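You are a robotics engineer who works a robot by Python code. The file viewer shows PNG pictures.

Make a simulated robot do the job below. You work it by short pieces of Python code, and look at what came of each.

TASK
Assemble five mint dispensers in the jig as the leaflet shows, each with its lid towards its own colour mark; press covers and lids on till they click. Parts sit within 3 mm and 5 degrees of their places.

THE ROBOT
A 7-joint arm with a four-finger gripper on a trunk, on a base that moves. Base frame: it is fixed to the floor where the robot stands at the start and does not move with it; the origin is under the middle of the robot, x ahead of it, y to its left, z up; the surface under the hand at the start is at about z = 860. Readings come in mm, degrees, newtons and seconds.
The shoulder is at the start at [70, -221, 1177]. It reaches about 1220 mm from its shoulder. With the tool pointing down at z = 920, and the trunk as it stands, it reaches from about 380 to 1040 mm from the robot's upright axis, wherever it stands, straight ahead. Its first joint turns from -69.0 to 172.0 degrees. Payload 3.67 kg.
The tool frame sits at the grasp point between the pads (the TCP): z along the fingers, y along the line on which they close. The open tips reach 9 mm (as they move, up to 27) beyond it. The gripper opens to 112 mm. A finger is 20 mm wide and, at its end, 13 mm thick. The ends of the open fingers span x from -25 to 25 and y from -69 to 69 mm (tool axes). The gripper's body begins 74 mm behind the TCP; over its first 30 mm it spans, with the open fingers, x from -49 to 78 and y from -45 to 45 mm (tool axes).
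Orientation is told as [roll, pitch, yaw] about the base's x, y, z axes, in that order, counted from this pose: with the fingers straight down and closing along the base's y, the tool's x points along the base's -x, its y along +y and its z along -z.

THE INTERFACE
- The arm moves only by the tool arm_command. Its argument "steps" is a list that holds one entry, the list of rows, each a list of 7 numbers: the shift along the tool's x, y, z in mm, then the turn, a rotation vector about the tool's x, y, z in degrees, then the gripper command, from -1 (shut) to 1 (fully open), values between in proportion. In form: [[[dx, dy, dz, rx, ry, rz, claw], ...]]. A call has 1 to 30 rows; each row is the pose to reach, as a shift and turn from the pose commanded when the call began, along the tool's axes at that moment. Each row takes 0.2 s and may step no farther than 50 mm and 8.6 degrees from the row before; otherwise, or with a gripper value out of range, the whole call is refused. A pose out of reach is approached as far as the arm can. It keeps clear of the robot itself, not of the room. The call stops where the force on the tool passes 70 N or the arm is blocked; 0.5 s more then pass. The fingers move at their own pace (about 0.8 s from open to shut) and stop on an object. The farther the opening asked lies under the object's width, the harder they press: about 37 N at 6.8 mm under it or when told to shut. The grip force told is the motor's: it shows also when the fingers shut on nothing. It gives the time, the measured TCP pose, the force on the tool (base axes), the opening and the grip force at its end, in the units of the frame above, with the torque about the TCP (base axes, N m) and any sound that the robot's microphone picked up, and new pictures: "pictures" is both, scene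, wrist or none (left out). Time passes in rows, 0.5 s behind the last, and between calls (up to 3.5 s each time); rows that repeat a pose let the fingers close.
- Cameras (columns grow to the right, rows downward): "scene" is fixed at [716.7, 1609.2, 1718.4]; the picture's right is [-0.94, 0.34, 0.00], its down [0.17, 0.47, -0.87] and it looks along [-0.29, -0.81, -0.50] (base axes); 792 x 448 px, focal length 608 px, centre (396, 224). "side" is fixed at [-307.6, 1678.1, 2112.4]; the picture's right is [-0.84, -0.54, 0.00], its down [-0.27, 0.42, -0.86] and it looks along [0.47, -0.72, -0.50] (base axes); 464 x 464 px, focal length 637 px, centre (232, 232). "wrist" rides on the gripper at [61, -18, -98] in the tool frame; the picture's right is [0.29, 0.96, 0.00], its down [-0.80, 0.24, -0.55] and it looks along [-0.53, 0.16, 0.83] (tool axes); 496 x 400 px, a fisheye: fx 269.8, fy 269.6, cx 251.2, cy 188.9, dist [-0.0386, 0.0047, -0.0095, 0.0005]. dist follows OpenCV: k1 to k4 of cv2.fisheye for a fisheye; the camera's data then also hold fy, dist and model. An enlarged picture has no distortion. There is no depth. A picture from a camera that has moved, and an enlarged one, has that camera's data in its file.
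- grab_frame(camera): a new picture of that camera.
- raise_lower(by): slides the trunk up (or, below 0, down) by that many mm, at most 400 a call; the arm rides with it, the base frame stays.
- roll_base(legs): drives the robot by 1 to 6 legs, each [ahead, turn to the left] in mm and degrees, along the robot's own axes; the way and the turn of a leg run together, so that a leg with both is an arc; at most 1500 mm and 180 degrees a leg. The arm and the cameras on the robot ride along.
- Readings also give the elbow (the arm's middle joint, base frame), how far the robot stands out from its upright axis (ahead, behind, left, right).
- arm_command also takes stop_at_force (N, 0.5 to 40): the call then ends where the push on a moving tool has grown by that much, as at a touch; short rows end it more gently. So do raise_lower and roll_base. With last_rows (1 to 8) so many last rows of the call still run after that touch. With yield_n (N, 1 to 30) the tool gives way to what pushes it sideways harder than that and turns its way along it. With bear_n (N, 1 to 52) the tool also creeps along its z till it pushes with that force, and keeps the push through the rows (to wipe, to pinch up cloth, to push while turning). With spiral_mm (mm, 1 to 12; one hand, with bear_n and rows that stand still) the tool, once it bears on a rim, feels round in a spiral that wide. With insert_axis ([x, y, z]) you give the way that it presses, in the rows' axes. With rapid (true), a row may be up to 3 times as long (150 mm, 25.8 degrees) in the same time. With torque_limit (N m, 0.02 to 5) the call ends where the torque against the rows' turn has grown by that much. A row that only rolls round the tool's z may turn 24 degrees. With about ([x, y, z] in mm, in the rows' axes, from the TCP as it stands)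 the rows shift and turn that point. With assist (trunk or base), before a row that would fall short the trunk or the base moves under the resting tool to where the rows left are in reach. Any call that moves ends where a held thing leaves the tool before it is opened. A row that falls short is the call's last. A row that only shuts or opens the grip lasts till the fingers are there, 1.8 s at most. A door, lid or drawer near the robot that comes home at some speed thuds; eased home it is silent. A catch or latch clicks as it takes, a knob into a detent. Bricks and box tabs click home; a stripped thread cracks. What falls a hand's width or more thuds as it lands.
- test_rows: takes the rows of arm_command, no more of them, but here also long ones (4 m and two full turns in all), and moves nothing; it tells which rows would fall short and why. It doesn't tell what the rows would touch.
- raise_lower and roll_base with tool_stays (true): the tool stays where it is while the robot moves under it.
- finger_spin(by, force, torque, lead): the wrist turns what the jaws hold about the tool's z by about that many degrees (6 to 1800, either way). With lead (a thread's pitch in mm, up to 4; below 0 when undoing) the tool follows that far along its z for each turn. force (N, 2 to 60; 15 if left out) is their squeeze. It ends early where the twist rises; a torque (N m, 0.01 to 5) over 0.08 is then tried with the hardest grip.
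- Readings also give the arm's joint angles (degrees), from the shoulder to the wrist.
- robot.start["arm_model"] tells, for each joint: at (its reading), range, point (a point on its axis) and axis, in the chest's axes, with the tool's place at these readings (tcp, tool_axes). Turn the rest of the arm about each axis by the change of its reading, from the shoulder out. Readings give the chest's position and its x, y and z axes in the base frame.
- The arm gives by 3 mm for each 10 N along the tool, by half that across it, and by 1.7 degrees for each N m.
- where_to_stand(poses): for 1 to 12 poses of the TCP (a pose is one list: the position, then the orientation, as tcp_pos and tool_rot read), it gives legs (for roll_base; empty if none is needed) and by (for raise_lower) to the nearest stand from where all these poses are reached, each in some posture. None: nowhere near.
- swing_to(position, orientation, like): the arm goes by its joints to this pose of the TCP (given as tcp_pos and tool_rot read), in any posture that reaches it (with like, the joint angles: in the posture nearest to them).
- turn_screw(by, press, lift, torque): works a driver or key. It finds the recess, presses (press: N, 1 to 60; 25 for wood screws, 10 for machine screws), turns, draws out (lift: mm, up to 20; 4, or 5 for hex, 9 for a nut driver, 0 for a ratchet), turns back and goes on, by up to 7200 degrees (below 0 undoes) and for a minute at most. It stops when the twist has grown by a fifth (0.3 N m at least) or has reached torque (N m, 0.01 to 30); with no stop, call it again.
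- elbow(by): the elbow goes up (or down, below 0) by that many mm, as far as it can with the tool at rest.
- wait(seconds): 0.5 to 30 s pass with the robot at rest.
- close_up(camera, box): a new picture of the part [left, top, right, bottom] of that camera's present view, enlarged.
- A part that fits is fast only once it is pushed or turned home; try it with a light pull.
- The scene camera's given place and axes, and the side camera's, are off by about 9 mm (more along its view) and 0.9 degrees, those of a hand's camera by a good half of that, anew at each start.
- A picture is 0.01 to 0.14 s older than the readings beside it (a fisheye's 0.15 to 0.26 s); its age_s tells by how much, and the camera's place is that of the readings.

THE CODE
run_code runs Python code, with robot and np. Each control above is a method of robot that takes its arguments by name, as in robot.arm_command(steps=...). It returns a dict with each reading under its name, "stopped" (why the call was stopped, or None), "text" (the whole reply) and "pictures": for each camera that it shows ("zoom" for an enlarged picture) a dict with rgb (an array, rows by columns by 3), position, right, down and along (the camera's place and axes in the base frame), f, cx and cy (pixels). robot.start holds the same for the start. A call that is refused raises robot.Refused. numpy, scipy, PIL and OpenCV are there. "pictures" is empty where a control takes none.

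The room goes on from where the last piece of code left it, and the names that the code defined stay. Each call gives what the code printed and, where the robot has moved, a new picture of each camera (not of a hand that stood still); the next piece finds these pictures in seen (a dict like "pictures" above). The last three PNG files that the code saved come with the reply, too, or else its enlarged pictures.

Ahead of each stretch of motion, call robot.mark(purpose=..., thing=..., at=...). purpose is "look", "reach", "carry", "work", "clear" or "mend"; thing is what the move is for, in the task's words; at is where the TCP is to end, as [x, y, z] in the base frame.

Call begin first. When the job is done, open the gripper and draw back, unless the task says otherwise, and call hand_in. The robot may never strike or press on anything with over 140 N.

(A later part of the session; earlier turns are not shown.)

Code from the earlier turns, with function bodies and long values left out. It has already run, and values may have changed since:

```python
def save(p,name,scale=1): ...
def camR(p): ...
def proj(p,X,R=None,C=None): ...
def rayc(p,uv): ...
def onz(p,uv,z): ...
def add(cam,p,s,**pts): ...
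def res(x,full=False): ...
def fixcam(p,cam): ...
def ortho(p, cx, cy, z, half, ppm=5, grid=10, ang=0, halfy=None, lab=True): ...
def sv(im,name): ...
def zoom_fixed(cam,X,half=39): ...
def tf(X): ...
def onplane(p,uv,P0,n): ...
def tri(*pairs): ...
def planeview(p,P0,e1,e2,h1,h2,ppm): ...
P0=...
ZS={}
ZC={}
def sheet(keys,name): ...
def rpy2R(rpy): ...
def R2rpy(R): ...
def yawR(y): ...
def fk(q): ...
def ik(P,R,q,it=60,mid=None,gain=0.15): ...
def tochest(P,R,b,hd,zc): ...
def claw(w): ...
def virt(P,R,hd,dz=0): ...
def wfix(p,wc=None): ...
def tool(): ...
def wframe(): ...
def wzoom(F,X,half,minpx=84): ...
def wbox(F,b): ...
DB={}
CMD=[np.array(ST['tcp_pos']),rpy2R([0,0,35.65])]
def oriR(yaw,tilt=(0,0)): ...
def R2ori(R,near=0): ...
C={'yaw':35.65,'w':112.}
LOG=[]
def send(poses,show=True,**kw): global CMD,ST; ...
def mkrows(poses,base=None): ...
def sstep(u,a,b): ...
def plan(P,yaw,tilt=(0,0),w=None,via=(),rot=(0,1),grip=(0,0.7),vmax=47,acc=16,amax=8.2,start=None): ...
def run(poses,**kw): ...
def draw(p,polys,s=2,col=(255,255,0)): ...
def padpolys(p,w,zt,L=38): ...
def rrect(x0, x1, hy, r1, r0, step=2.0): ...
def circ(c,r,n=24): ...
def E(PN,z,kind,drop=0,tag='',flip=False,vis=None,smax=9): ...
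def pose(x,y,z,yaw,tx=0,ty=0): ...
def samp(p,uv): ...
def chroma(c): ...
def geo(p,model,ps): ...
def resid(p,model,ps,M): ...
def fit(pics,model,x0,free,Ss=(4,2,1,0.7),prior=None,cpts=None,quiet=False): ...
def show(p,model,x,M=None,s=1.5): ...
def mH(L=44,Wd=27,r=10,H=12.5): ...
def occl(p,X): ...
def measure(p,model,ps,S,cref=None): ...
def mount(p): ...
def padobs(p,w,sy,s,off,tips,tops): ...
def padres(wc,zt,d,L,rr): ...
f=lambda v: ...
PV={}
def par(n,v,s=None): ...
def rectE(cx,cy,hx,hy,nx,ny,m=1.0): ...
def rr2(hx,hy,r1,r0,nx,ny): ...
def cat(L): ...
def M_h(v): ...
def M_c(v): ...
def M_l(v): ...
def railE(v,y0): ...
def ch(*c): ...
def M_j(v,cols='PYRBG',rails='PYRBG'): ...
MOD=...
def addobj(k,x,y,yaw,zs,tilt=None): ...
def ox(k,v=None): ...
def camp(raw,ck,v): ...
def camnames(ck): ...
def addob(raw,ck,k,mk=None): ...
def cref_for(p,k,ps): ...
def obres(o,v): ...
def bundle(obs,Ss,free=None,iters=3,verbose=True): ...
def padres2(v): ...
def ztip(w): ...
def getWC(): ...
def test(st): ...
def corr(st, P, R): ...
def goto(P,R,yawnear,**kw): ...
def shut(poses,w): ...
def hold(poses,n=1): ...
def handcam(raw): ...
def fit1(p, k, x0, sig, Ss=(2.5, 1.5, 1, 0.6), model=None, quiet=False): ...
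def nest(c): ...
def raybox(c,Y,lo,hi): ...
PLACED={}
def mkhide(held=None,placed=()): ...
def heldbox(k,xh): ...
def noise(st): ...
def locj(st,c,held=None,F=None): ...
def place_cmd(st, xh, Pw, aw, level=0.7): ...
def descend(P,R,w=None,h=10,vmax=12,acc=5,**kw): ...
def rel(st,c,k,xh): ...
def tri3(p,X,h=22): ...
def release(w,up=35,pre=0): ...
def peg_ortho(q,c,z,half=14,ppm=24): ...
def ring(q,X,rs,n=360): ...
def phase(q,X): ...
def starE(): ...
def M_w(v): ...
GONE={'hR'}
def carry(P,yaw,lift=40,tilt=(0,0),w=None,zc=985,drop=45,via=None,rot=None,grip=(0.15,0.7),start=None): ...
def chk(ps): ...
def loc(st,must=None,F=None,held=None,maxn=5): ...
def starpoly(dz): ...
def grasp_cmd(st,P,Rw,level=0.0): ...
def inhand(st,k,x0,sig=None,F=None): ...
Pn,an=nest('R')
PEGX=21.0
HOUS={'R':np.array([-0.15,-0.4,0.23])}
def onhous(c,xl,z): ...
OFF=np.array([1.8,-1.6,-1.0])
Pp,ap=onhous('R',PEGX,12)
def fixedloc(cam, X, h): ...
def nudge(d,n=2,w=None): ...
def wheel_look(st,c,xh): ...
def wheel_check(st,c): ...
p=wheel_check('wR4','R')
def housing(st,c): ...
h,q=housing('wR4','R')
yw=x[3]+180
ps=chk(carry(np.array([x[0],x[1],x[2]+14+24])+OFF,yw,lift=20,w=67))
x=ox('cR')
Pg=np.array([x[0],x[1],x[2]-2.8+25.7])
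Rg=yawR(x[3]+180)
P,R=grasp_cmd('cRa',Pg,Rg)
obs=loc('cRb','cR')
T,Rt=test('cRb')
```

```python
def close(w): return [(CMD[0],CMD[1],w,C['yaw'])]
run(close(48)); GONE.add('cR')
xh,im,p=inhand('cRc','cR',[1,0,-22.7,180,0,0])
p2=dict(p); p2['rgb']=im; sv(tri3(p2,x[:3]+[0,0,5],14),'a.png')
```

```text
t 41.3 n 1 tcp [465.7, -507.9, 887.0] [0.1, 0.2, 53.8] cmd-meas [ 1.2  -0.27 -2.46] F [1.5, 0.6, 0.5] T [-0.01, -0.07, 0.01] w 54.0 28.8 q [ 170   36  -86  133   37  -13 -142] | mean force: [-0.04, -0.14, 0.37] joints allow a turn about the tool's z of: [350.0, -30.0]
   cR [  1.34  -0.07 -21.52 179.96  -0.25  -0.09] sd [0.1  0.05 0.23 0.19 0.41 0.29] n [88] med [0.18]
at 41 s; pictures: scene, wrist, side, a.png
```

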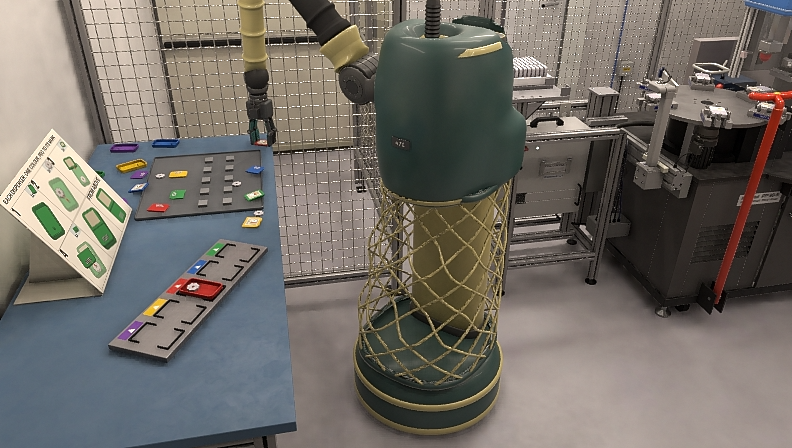

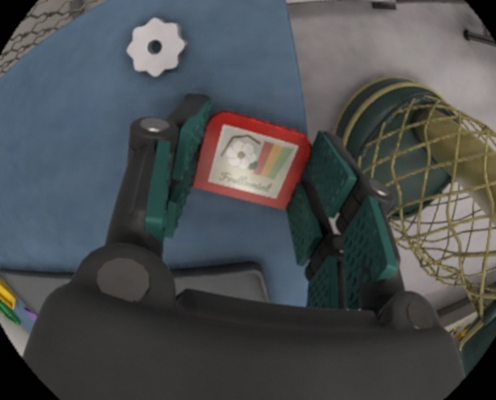

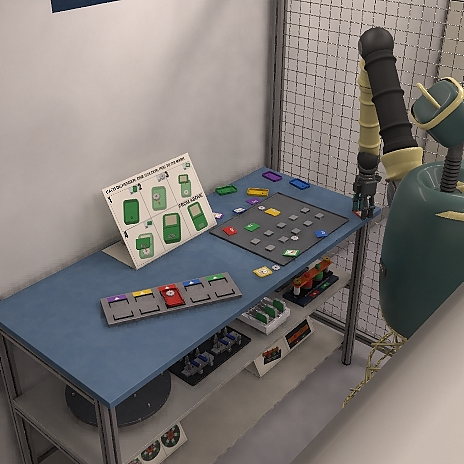

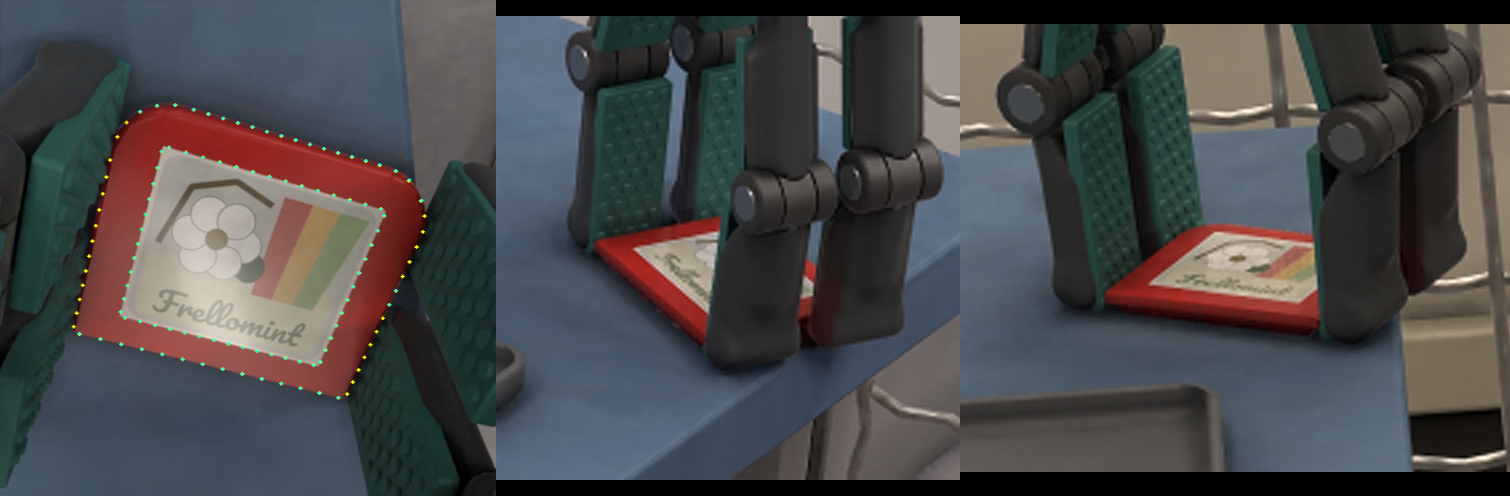

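```python
CX={'c':-21.1,'l':23.1}; CA_={'c':180,'l':0}
def target(c,k,z):
    P,a=onhous(c,CX[k[0]],z); return P,a+CA_[k[0]]
def hover_pose(c,k,xh,z,ynear):
    P,a=target(c,k,z); yw=a-xh[3]; yw=ynear+(yw-ynear+180)%360-180
    Hd=pose(0,0,0,a)[1]@pose(*xh)[1].T
    return P-pose(0,0,0,yw)[1]@xh[:3]+OFF,yw
OFF=np.array([1.5,-1.6,-1.2])
P,yw=hover_pose('R','cR',xh,24,-36); print(P,yw)
ps=chk(carry(P,yw,lift=40))
robot.mark(purpose='carry',thing='red cover',at=list(map(float,P-[0,0,9])))
run(ps)
def plate_look(st,c,k,xh):
    xh,im,p=inhand(st,k,xh,[1,.3,1,1,1,1]); locj(st,c,heldbox(k,xh),DB[st]['F']); e=rel(st,c,k,xh)
    Pn,an=nest(c); Pt,a=target(c,k,15); tl=pose(0,0,0,an)[1].T@(Pt-Pn); print('  part - seat',e[:3]-tl,'yaw',(e[5]-(a-an)+180)%360-180)
    p2=dict(p); p2['rgb']=im; return xh,p2
xh,p2=plate_look('cR1','R','cR',xh); sv(tri3(p2,target('R','cR',18)[0],14),'a.png')
```

```text
[735.41 389.9  918.66] -36.474128972596446
t 46.9 n 26 tcp [734.4, 393.4, 919.3] [0.0, 0.1, -36.6] cmd-meas [ 1.01 -3.5  -0.64] F [0.2, -0.7, -0.3] T [0.0, -0.01, -0.02] w 54.0 29.0 q [130 -14  -2  89  16 -42  69] | joints allow a turn about the tool's z of: [30.0, -290.0]
   cR [  1.23  -0.11 -21.18 179.84  -0.5   -0.04] sd [0.1  0.05 0.22 0.18 0.41 0.28] n [80] med [0.41]
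[('cR1', 'j', 242, 0.37), ('cR1', 'j', 89, 0.27)]
  T [734.69 392.93 918.99] [  0.01  -0.07 -36.31] cmd-T [ 0.72 -3.04 -0.32] read-T [-0.29  0.47  0.31] noise [-0.13  0.6   1.41 -0.11  0.01  0.33]
  in nest frame [ -21.3     2.17   23.46    0.49    0.11 -179.94]
  part - seat [-0.3   1.59  8.46] yaw 0.045032829901117566
at 47 s; pictures: scene, wrist, side, a.png
```

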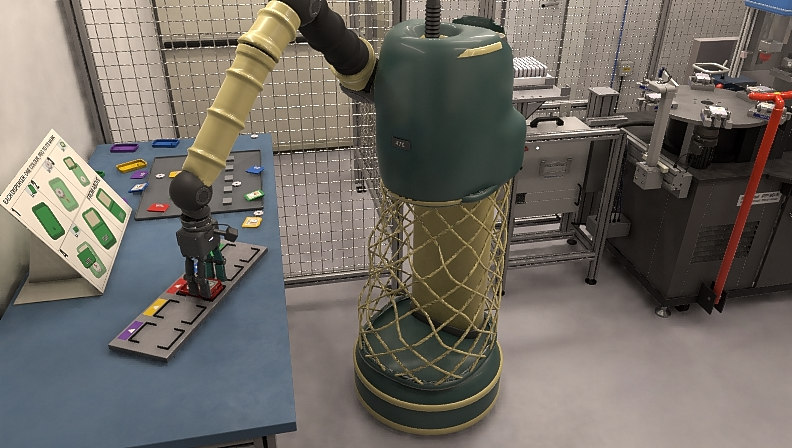

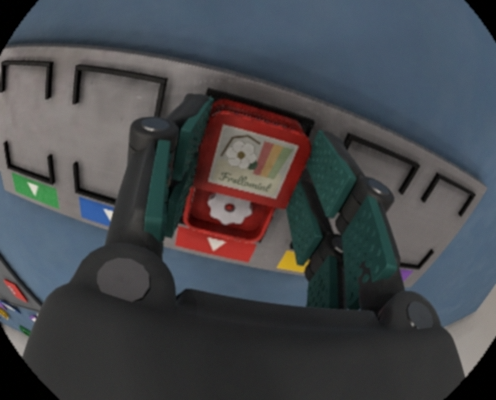

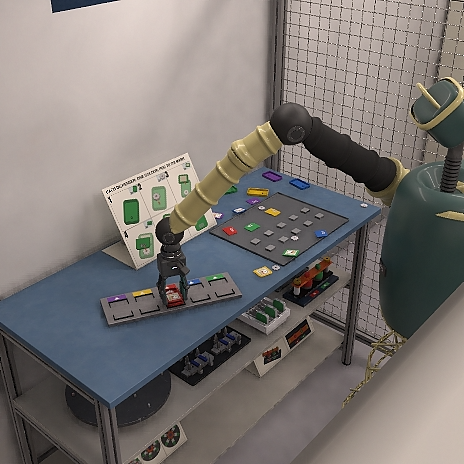

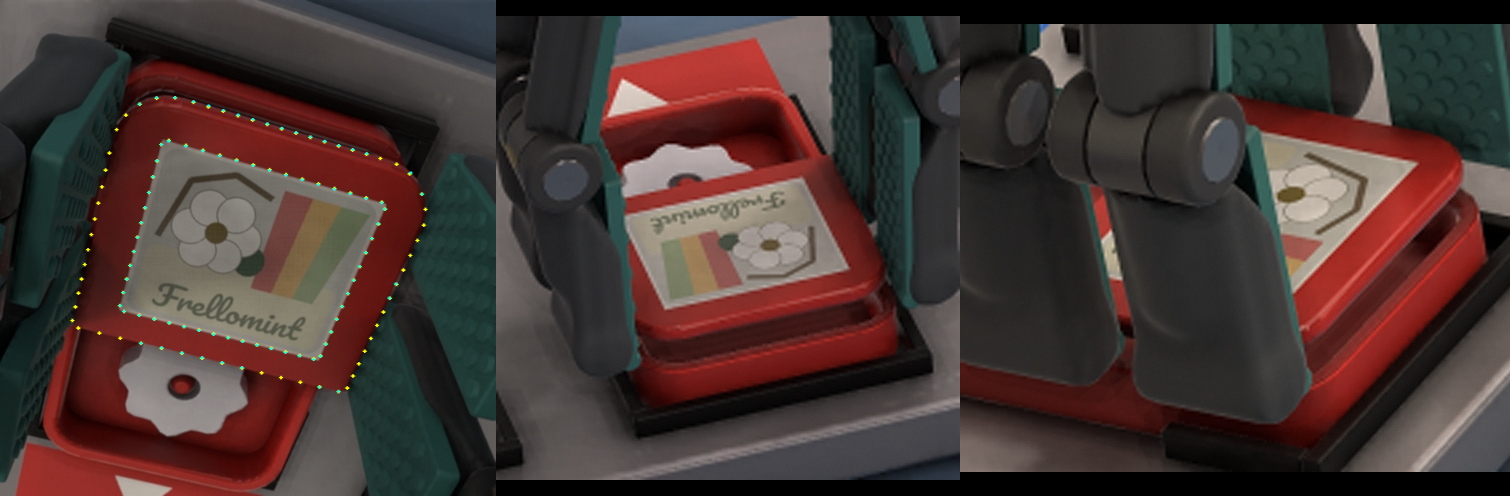

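```python
xh=np.array([1.3,-0.08,-21.4,179.92,-0.3,-0.08]); HOUS['R']=np.array([0.05,0.45,0.0])
Pt,a=target('R','cR',15+3.6); P,R=place_cmd('cR1',xh,Pt,a,level=0.0); print(P-CMD[0])
R=CMD[1]
run(hold(descend(P,R,h=2,vmax=4,acc=3),2))
xh2,p2=plate_look('cR2','R','cR',xh); sv(tri3(p2,target('R','cR',16)[0],14),'a.png')
```

```text
[-0.9  -1.52 -4.64]
t 48.0 n 5 tcp [732.2, 389.4, 915.8] [-0.1, 0.2, -36.7] cmd-meas [ 2.31 -1.02 -1.78] F [0.8, -0.6, 0.5] T [0.0, -0.01, 0.01] w 54.0 29.0 q [130 -14  -2  89  16 -41  69] | mean force: [0.03, 0.27, -0.29] joints allow a turn about the tool's z of: [30.0, -290.0]
   cR [  1.41  -0.08 -21.44 180.    -0.23  -0.04] sd [0.1  0.04 0.21 0.17 0.4  0.27] n [69] med [0.12]
[('cR2', 'j', 240, 0.28), ('cR2', 'j', 91, 0.22)]
  T [733.26 389.82 915.08] [ -0.01   0.01 -36.67] cmd-T [ 1.25 -1.44 -1.06] read-T [-1.06 -0.42  0.72] noise [-0.   -0.68 -0.22 -0.1   0.01  0.03]
  in nest frame [-20.45  -1.17  19.3    0.23   0.04 179.86]
  part - seat [ 0.6  -1.62  4.3 ] yaw -0.1416334317991641
at 48 s; pictures: scene, wrist, side, a.png
```

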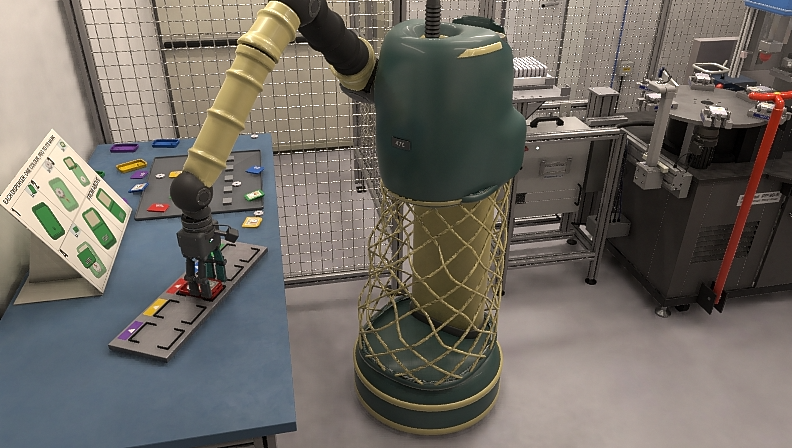

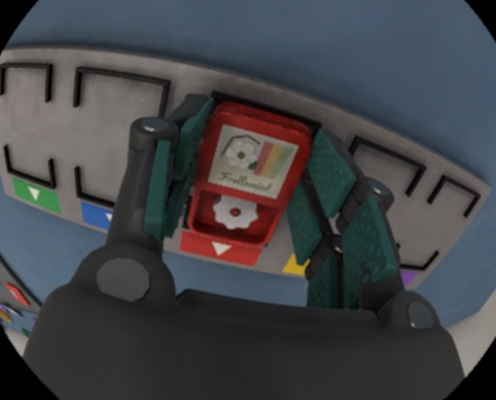

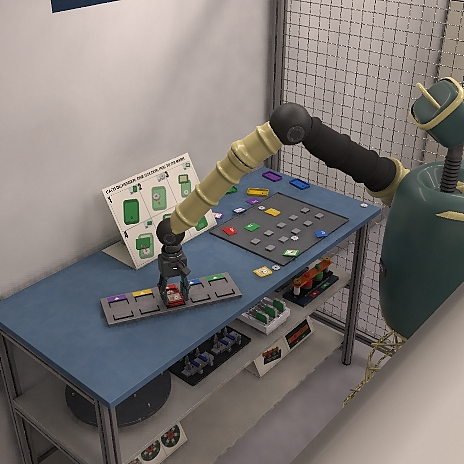

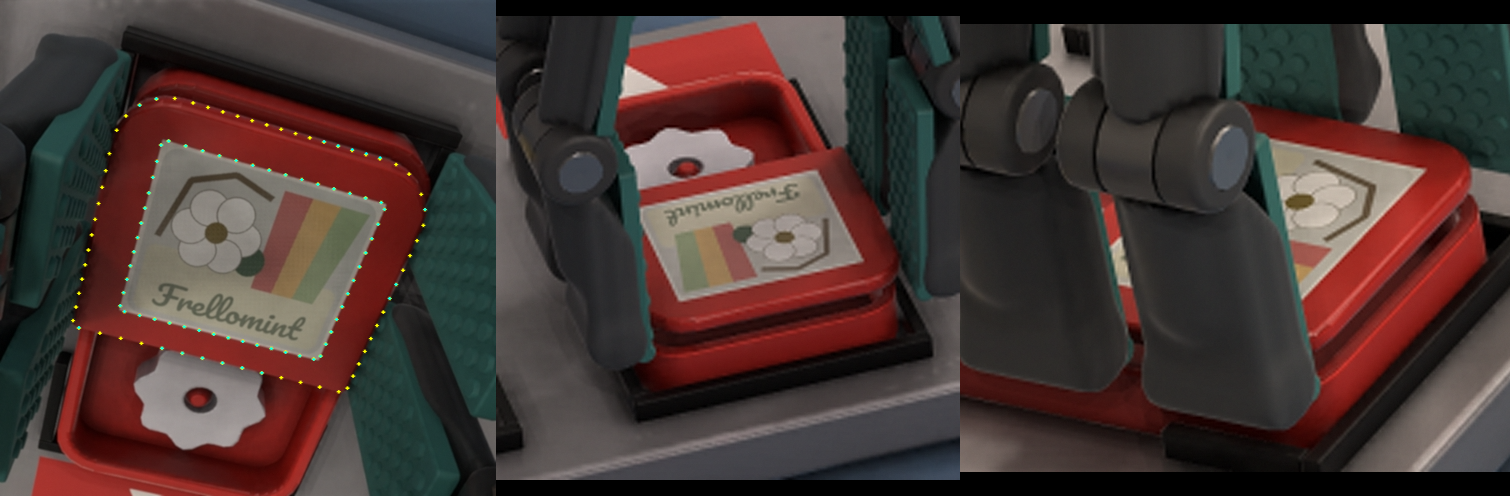

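```python
OFF=np.array([1.28,-1.45,-1.1])
Pt,a=target('R','cR',15); P,R=place_cmd('cR2',xh,Pt,a,level=0.0); print(P-CMD[0]); yw=C['yaw']
run([(P+[0,0,4.2],R,48,yw),(P+[0,0,3.8],R,48,yw),(P+[0,0,3],R,48,yw),(P+[0,0,1.5],R,48,yw),(P+[0,0,0],R,48,yw),(P+[0,0,-1.5],R,48,yw),(P+[0,0,-1.5],R,48,yw),(P+[0,0,-1.5],R,48,yw)])
xh2,p2=plate_look('cR3','R','cR',xh); sv(tri3(p2,target('R','cR',16)[0],14),'a.png')
```

```text
[ 0.56  1.58 -4.33]
t 49.7 n 8 tcp [733.9, 392.6, 913.6] [-0.2, 0.0, -36.2] cmd-meas [ 1.18 -2.63 -5.41] F [0.1, -0.6, 6.5] T [-0.16, 0.05, 0.03] w 54.0 29.4 q [130 -14  -2  89  16 -42  69] | mean force: [-0.84, -0.29, 6.56] joints allow a turn about the tool's z of: [30.0, -290.0]
   cR [  1.42  -0.07 -21.41 179.96  -0.28  -0.03] sd [0.1  0.04 0.21 0.17 0.39 0.26] n [63] med [0.07]
[('cR3', 'j', 240, 0.26), ('cR3', 'j', 90, 0.15)]
  T [733.05 392.03 912.24] [ -0.24  -0.17 -36.14] cmd-T [ 2.03 -2.06 -4.06] read-T [0.85 0.57 1.36] noise [-0.02 -0.24  0.24 -0.07 -0.01 -0.01]
  in nest frame [ -21.85    0.42   16.49    0.51    0.2  -179.65]
  part - seat [-0.8  -0.03  1.49] yaw 0.34877925934415543
at 50 s; pictures: scene, wrist, side, a.png
```

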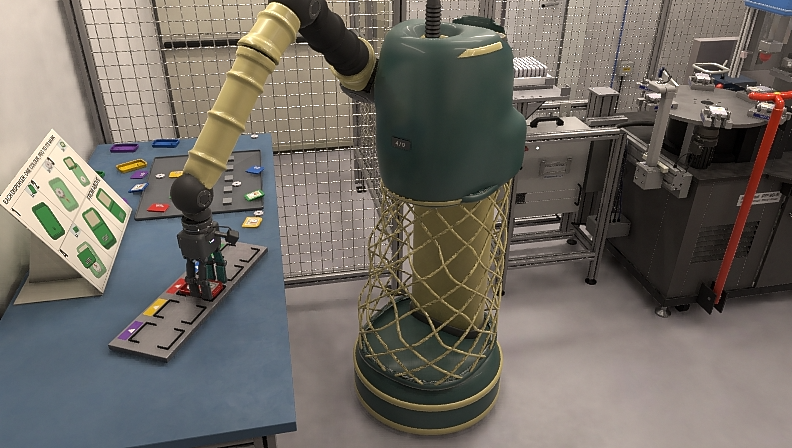

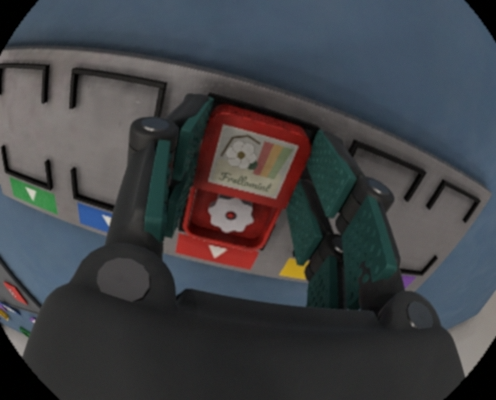

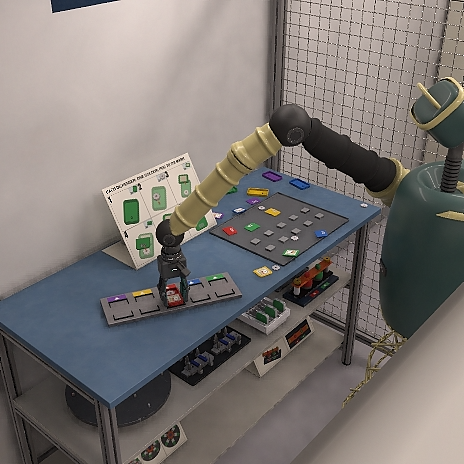

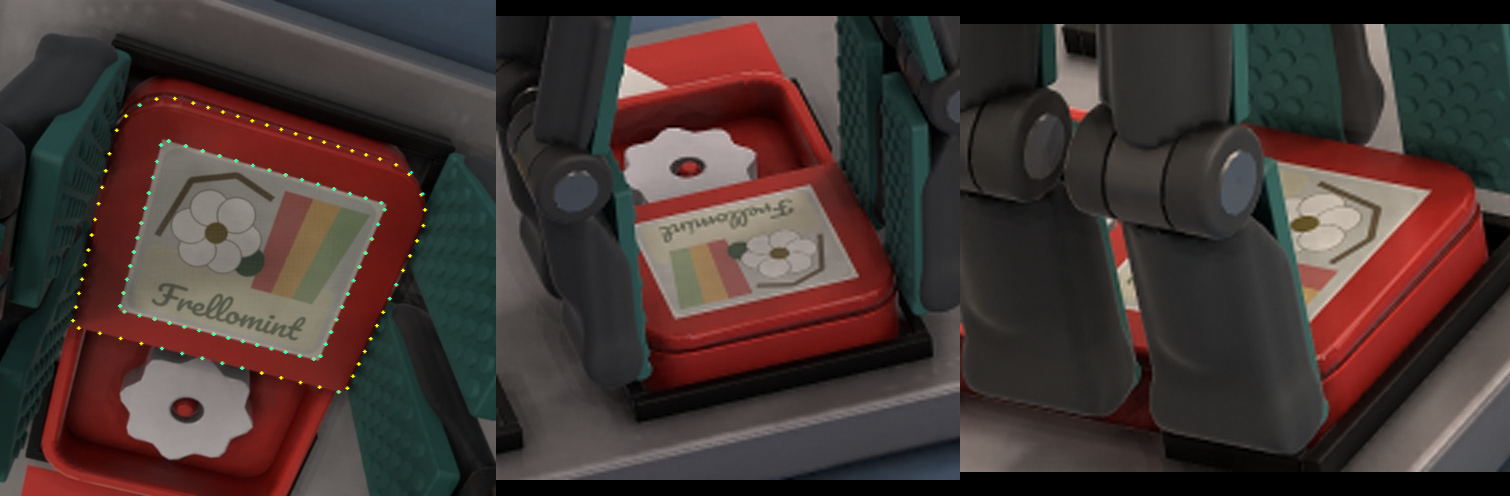

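```python
robot.mark(purpose='work',thing='red cover',at=list(map(float,CMD[0]-OFF+[0,0,1.5])))
P,R=CMD[0].copy(),CMD[1]
run([(P+[0,0,-d],R,48,yw) for d in(1.5,3,4.5,6,6.5,6.5,6.5)]); print(LOG[-1])
xh2,p2=plate_look('cR4','R','cR',xh); sv(tri3(p2,target('R','cR',16)[0],14),'a.png')
```

```text
t 51.4 n 7 tcp [732.3, 390.6, 912.1] [-0.1, 0.1, -36.2] cmd-meas [  2.78  -0.63 -10.41] F [-2.4, -2.5, 19.0] T [0.02, 0.07, -0.05] w 54.0 29.5 q [129 -14  -2  89  16 -41  69] | mean force: [-2.45, -0.92, 20.5] joints allow a turn about the tool's z of: [30.0, -290.0] heard: snap
clock: 51.4
tcp_pos: [732.3, 390.6, 912.1]
tool_rot: [-0.1, 0.1, -36.2]
force: [-2.4, -2.5, 19.0]
mean force: [-2.45, -0.92, 20.5]
ft_torque: [0.02, 0.07, -0.05]
grip_width: 54.0
grasp_force: 29.5
joint angles: [129.4, -13.6, -2.3, 88.8, 15.8, -41.4, 68.9]
elbow: [453.0, 199.3, 1473.0]
joints allow a turn about the tool's z of: [30.0, -290.0]
trunk travel left (down, up): [-626.0, 214.0]
robot x, y, heading: [2.8, -2.4, 35.4]
stands out: [883.0, 280.0, 300.0, 302.0]
chest position: [-1.0, -1.0, 1177.8]
chest axes: [[0.8133, 0.5818, 0.0013], [-0.5818, 0.8133, 0.0], [-0.0011, -0.0008, 1.0]]
heard: snap
   cR [  1.42  -0.13 -21.41 179.95  -0.3   -0.07] sd [0.1  0.04 0.2  0.17 0.38 0.25] n [63] med [0.06]
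[('cR4', 'j', 239, 0.29), ('cR4', 'j', 89, 0.16)]
  T [733.22 392.01 911.2 ] [ -0.19  -0.12 -36.24] cmd-T [ 1.85 -2.05 -9.51] read-T [-0.92 -1.41  0.9 ] noise [-0.49  0.14 -0.87 -0.11  0.07  0.1 ]
  in nest frame [ -21.73    0.46   15.45    0.48    0.19 -179.76]
  part - seat [-0.68  0.01  0.45] yaw 0.24104767047936093
at 51 s; pictures: scene, wrist, side, a.png
```

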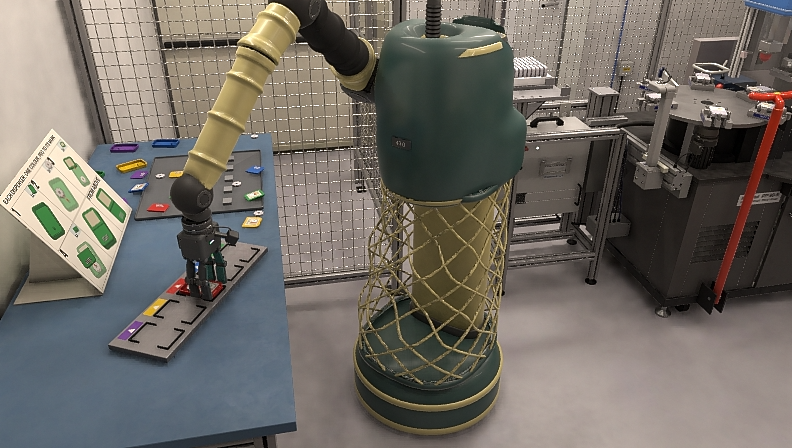

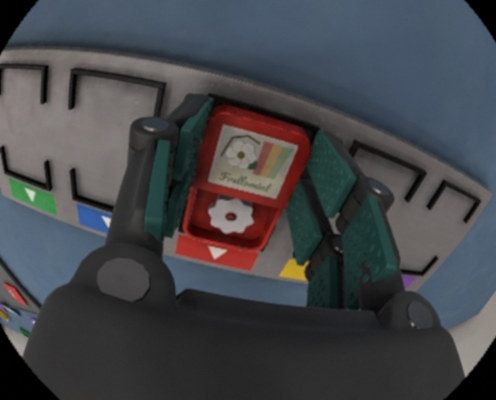

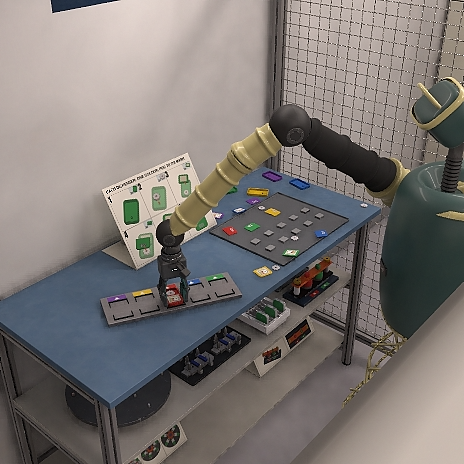

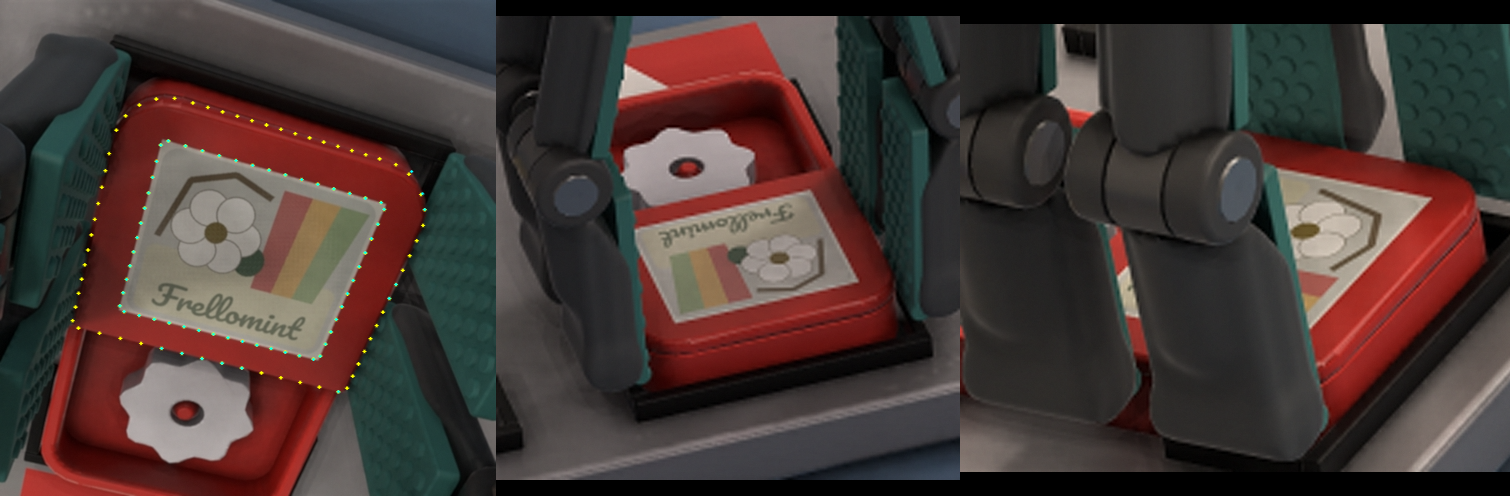

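```python
def release_pressed(ease,w=63,up=32):
    P,R,yw,w0=CMD[0].copy(),CMD[1],C['yaw'],C['w']
    ps=[(P+[0,0,ease*.75],R,w0,yw),(P+[0,0,ease],R,w0,yw),(P+[0,0,ease],R,w,yw)]
    return ps+plan(P+[0,0,ease+up],yw,R2ori(R,yw)[1],w,start=ps[-1],vmax=25,acc=9)
robot.mark(purpose='clear',thing='red cover',at=list(map(float,CMD[0]+[0,0,40])))
run(release_pressed(7.5)); PLACED['R']=16
def seated(st,c,ks):
    F=wframe(); locj(st,c,None,F); Pn,an=nest(c); Rj=pose(0,0,0,an)[1]; out={}
    p=wzoom(F,Pn+[0,0,14],56); q=camp(p,st,PV)
    for k in ks:
        Pt,a=target(c,k,15.3); m=MOD[k[0]][0](PV); m[0]['vis']='away'
        x,M=fit1(q,k,[*Pt,a,0,0],[1.5,1.5,1,1.5,1,1],model=m,quiet=True); out[k]=np.r_[Rj.T@(x[:3]-Pn),(x[3]-an-CA_[k[0]]+180)%360-180,x[4:]]; print('  ',k,'in nest',out[k],len(M))
    return p,q,out
p,q,out=seated('cR5','R',['cR']); h,q=housing('cR5','R')
sv(tri3(p,Pn+[0,0,10],18),'a.png')
```

```text
t 53.8 n 7 tcp [733.6, 391.3, 943.5] [0.0, 0.2, -36.2] cmd-meas [ 1.48 -1.33 -2.31] F [-0.3, 0.9, -0.4] T [0.02, 0.0, -0.03] w 63.2 0.0 q [132 -14  -2  89  16 -43  69] | joints allow a turn about the tool's z of: [20.0, -290.0] heard: pop
[('cR5', 'j', 250, 0.27), ('cR5', 'j', 116, 0.26)]
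  T [733.04 392.02 942.  ] [  0.04  -0.02 -36.21] cmd-T [ 2.03 -2.06 -0.81] read-T [ 0.56 -0.72  1.5 ] noise [-0.37  0.5  -0.83 -0.06  0.04  0.01]
   cR in nest [-21.96  -0.44  17.32  -0.25  -0.12   0.44] 85
   hR [749.93 378.09 888.   -37.04   0.27   0.6 ] sd [0.18 0.13 0.22 0.11 0.24 0.25] n [75] med [0.44]
  housing R [-1.48 -0.58 -0.51] top 13.65936811464212
at 54 s; pictures: scene, wrist, side, a.png
```

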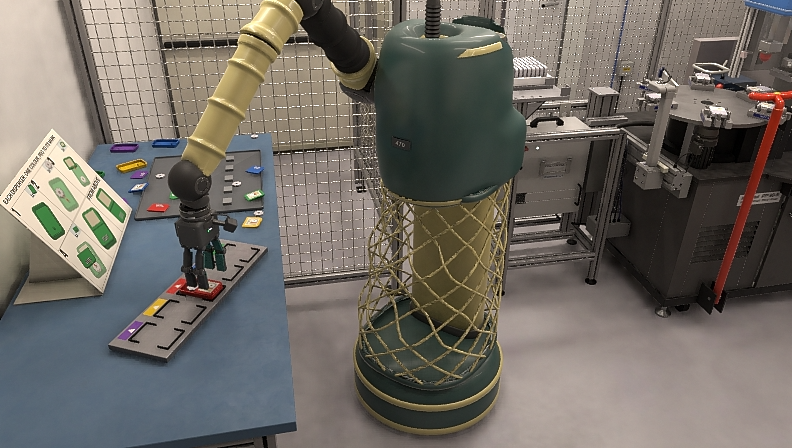

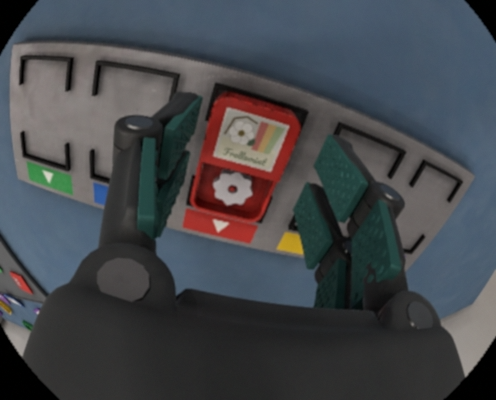

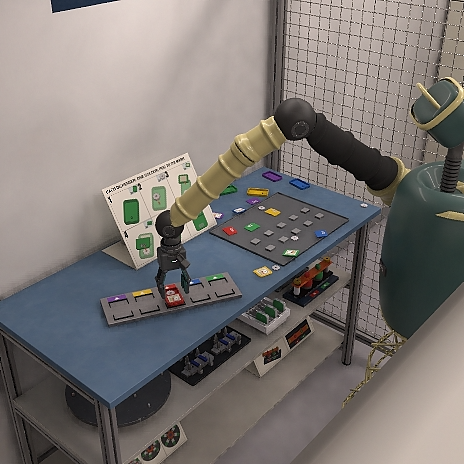

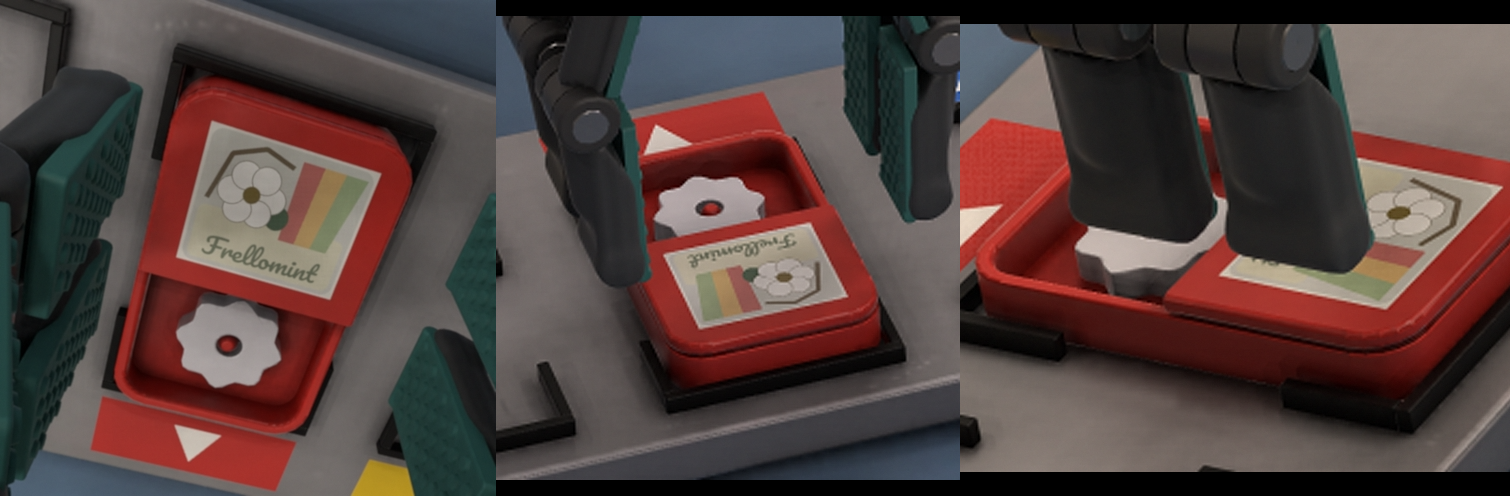

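```python
HOUS['R']=np.array([-0.6,-0.45,-0.3]); TIP=28.5
Pt,a=target('R','cR',15.2); P=Pt+[0,0,TIP]+OFF; yw=C['yaw']
robot.mark(purpose='mend',thing='red cover',at=list(map(float,Pt+[0,0,TIP])))
ps=plan(P+[0,0,5],yw,(0,0),26,grip=(0,.5),vmax=12,acc=5)
R=ps[-1][1]; ps+=[(P+[0,0,-d],R,26,yw) for d in(-2,1,4,7,9.5,9.5,9.5)]
run(ps)
F=wframe(); locj('cR6','R',None,F); T,Rt=test('cR6'); print('tip above jig',T[2]-Pn[2]-TIP)
sv(tri3(wzoom(F,Pt,40),Pt,14),'a.png')
```

```text
t 56.1 n 11 tcp [733.6, 390.0, 916.6] [-0.2, 0.0, -36.4] cmd-meas [ 1.51 -1.13 -9.16] F [-2.4, -0.2, 18.9] T [-0.15, 0.05, -0.04] w 26.4 0.2 q [130 -14  -2  89  16 -42  69] | mean force: [-2.04, -1.05, 18.63] joints allow a turn about the tool's z of: [30.0, -290.0] heard: snap
[('cR6', 'j', 257, 0.26), ('cR6', 'j', 105, 0.26)]
  T [734.34 390.78 917.02] [ -0.05  -0.18 -36.29] cmd-T [ 0.77 -1.91 -9.58] read-T [-0.74 -0.78 -0.42] noise [-0.69  0.93 -0.86 -0.01  0.01  0.05]
tip above jig 14.176811447346267
at 56 s; pictures: scene, wrist, side, a.png
```

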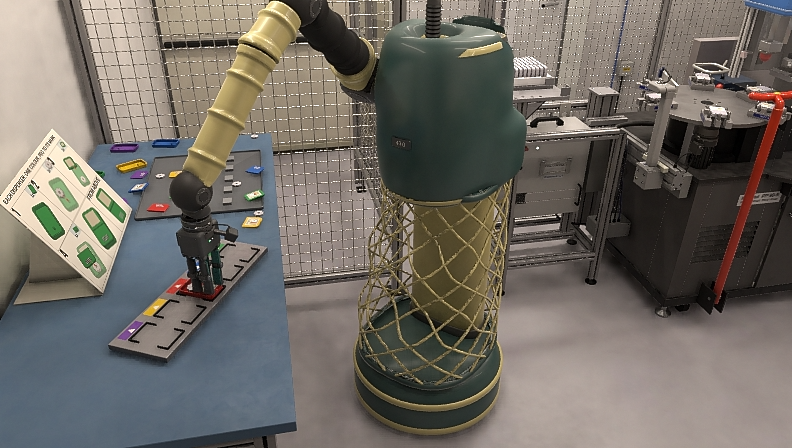

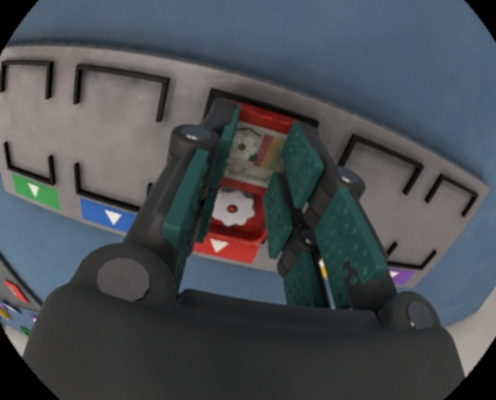

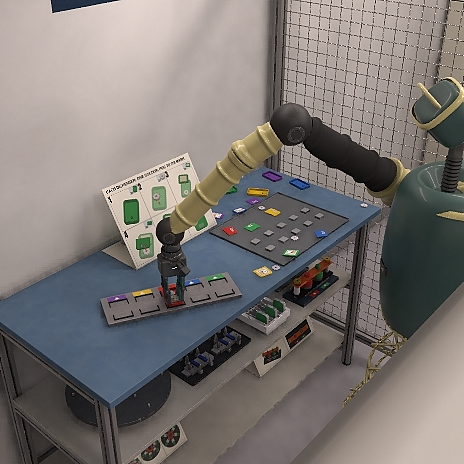

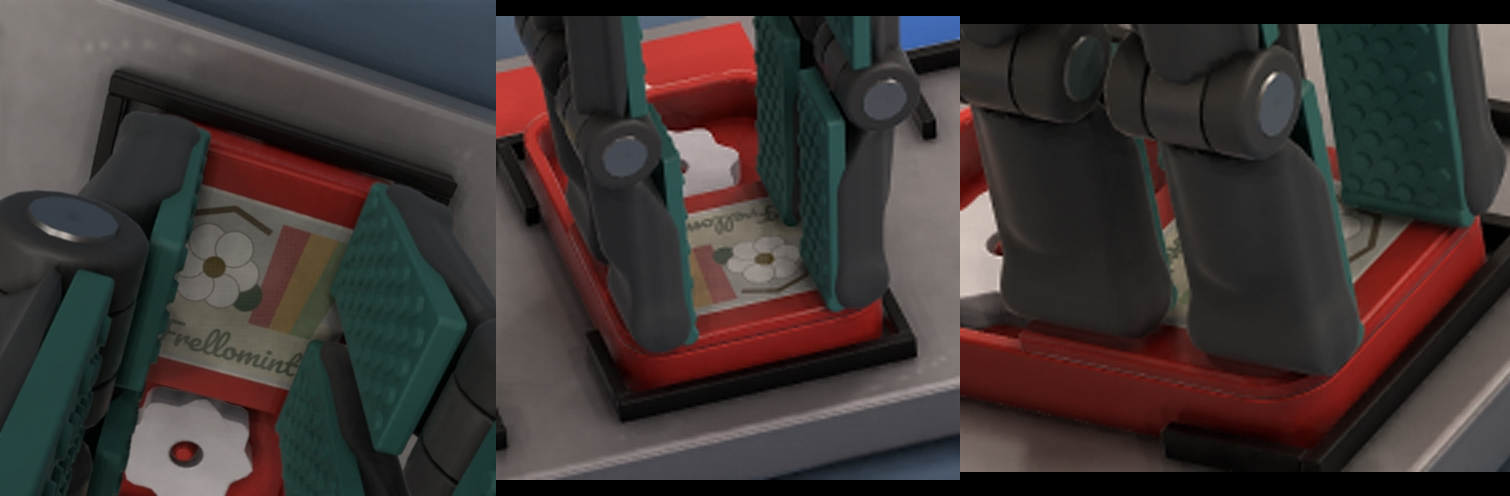

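```python
TIP=27.6
robot.mark(purpose='clear',thing='red cover',at=list(map(float,CMD[0]+[0,0,42])))
run(plan(CMD[0]+[0,0,42],C['yaw'],(0,0),66,grip=(.45,.8),vmax=20,acc=7))
p,q,out=seated('cR7','R',['cR'])
sv(tri3(p,Pn+[0,0,10],18),'a.png'); sv(ortho(q,*Pn[:2],Pn[2]+12,56,7,5,ang=an,halfy=40),'b.png')
```

```text
t 57.5 n 5 tcp [733.6, 390.5, 951.1] [-0.3, 0.1, -36.4] cmd-meas [ 1.51 -1.63 -1.66] F [-0.7, 0.2, -0.6] T [0.01, -0.01, 0.0] w 65.8 0.1 q [133 -14  -2  89  16 -44  69] | joints allow a turn about the tool's z of: [20.0, -290.0]
[('cR7', 'j', 246, 0.25), ('cR7', 'j', 122, 0.24)]
  T [733.98 390.52 948.08] [ -0.18  -0.03 -36.27] cmd-T [ 1.12 -1.65  1.36] read-T [-0.38 -0.02  3.02] noise [-0.6   0.28 -1.89 -0.07  0.07  0.04]
   cR in nest [-21.43  -0.    16.28  -0.26  -0.09   0.56] 83
at 57 s; pictures: scene, wrist, side, a.png, b.png
```

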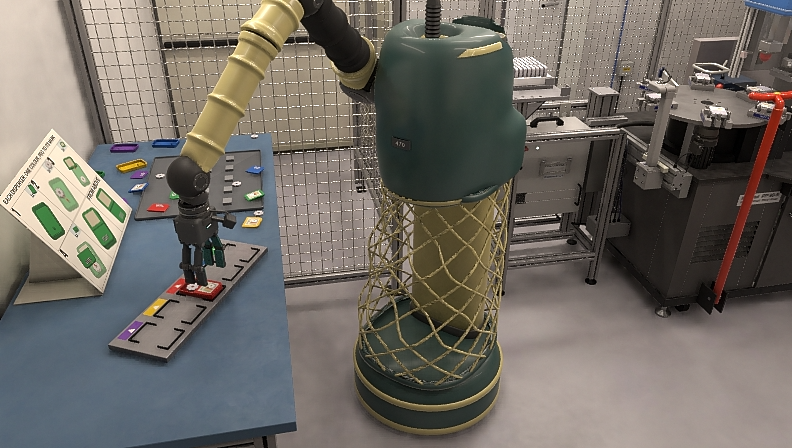

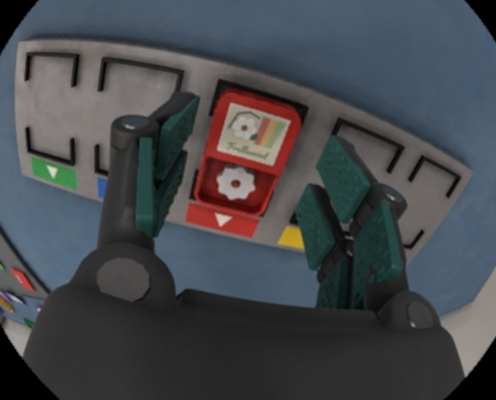

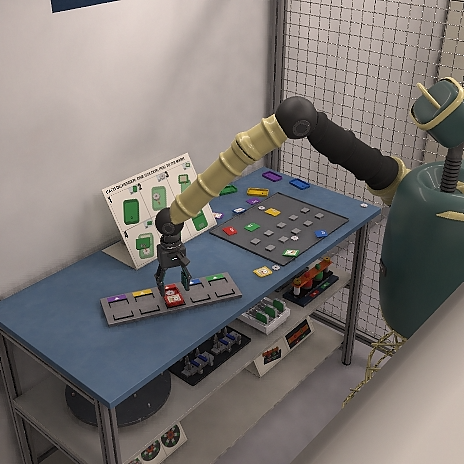

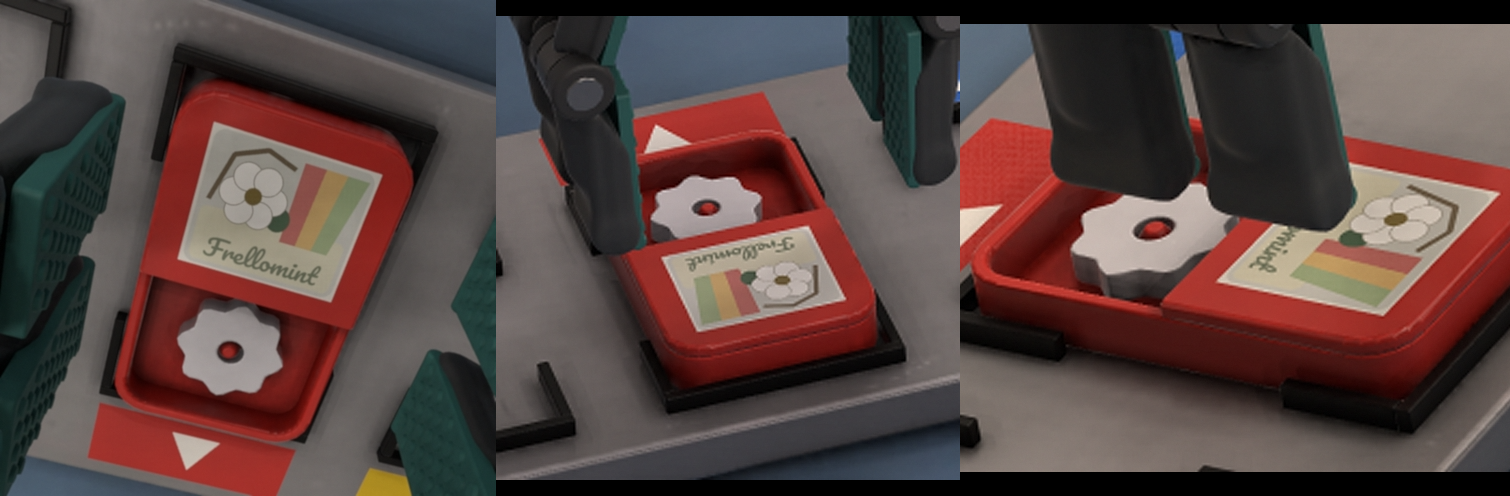

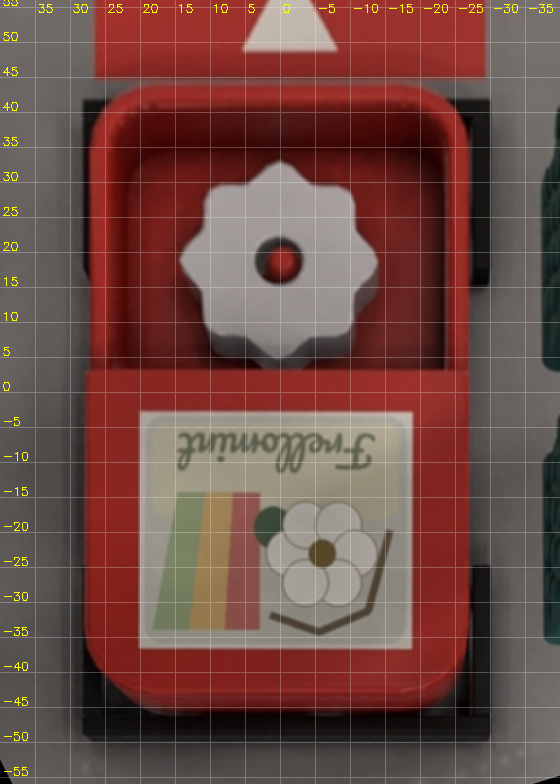

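```python
def fx(cam,X,h): return camp(zoom_fixed(cam,X,h),cam,PV)
cs=[(897,-48),(838,-483),(492,-433),(547,2)]
sv(np.vstack([np.hstack([ortho(fx(cam,[*c,868],18),*c,868,22,8,5) for c in cs]) for cam in('side','scene')]),'a.png')
ims=[]
for k,x0 in {'cG':(561,-80,873.5,-77,0,11),'cB':(893,-254,871,-110,0,17),'lB':(529,-264,873.5,-137,0,12)}.items():
    ps_=[camp(ZS[k],'side',PV),camp(ZC[k],'scene',PV)]
    x,M=fit1(ps_,k,x0,[5,5,4,10,10,10],Ss=(5,4,3,2.5,1.5,1,.7)); P0[k]=x
    ims.append(np.vstack([show(ps_[0],MOD[k[0]][0](PV),x,None,1)[40:420,:],show(ps_[1],MOD[k[0]][0](PV),x,None,1)[30:410,164:628]]))
sv(np.hstack(ims),'b.png')
```

```text
cG [562.38 -79.21 871.8  -79.33   1.58   8.29] sd [0.04 0.14 0.07 0.17 0.1  0.12] n [102, 102] med [0.38, 0.39]
   cB [ 890.89 -250.66  871.29 -119.77    2.43   14.54] sd [0.1  0.26 0.14 0.29 0.1  0.1 ] n [104, 101] med [0.41, 0.57]
   lB [ 528.33 -254.96  876.72 -141.41    2.03    7.92] sd [0.08 0.16 0.09 0.23 0.16 0.19] n [108, 58] med [0.35, 0.21]
at 57 s; pictures: a.png, b.png
```

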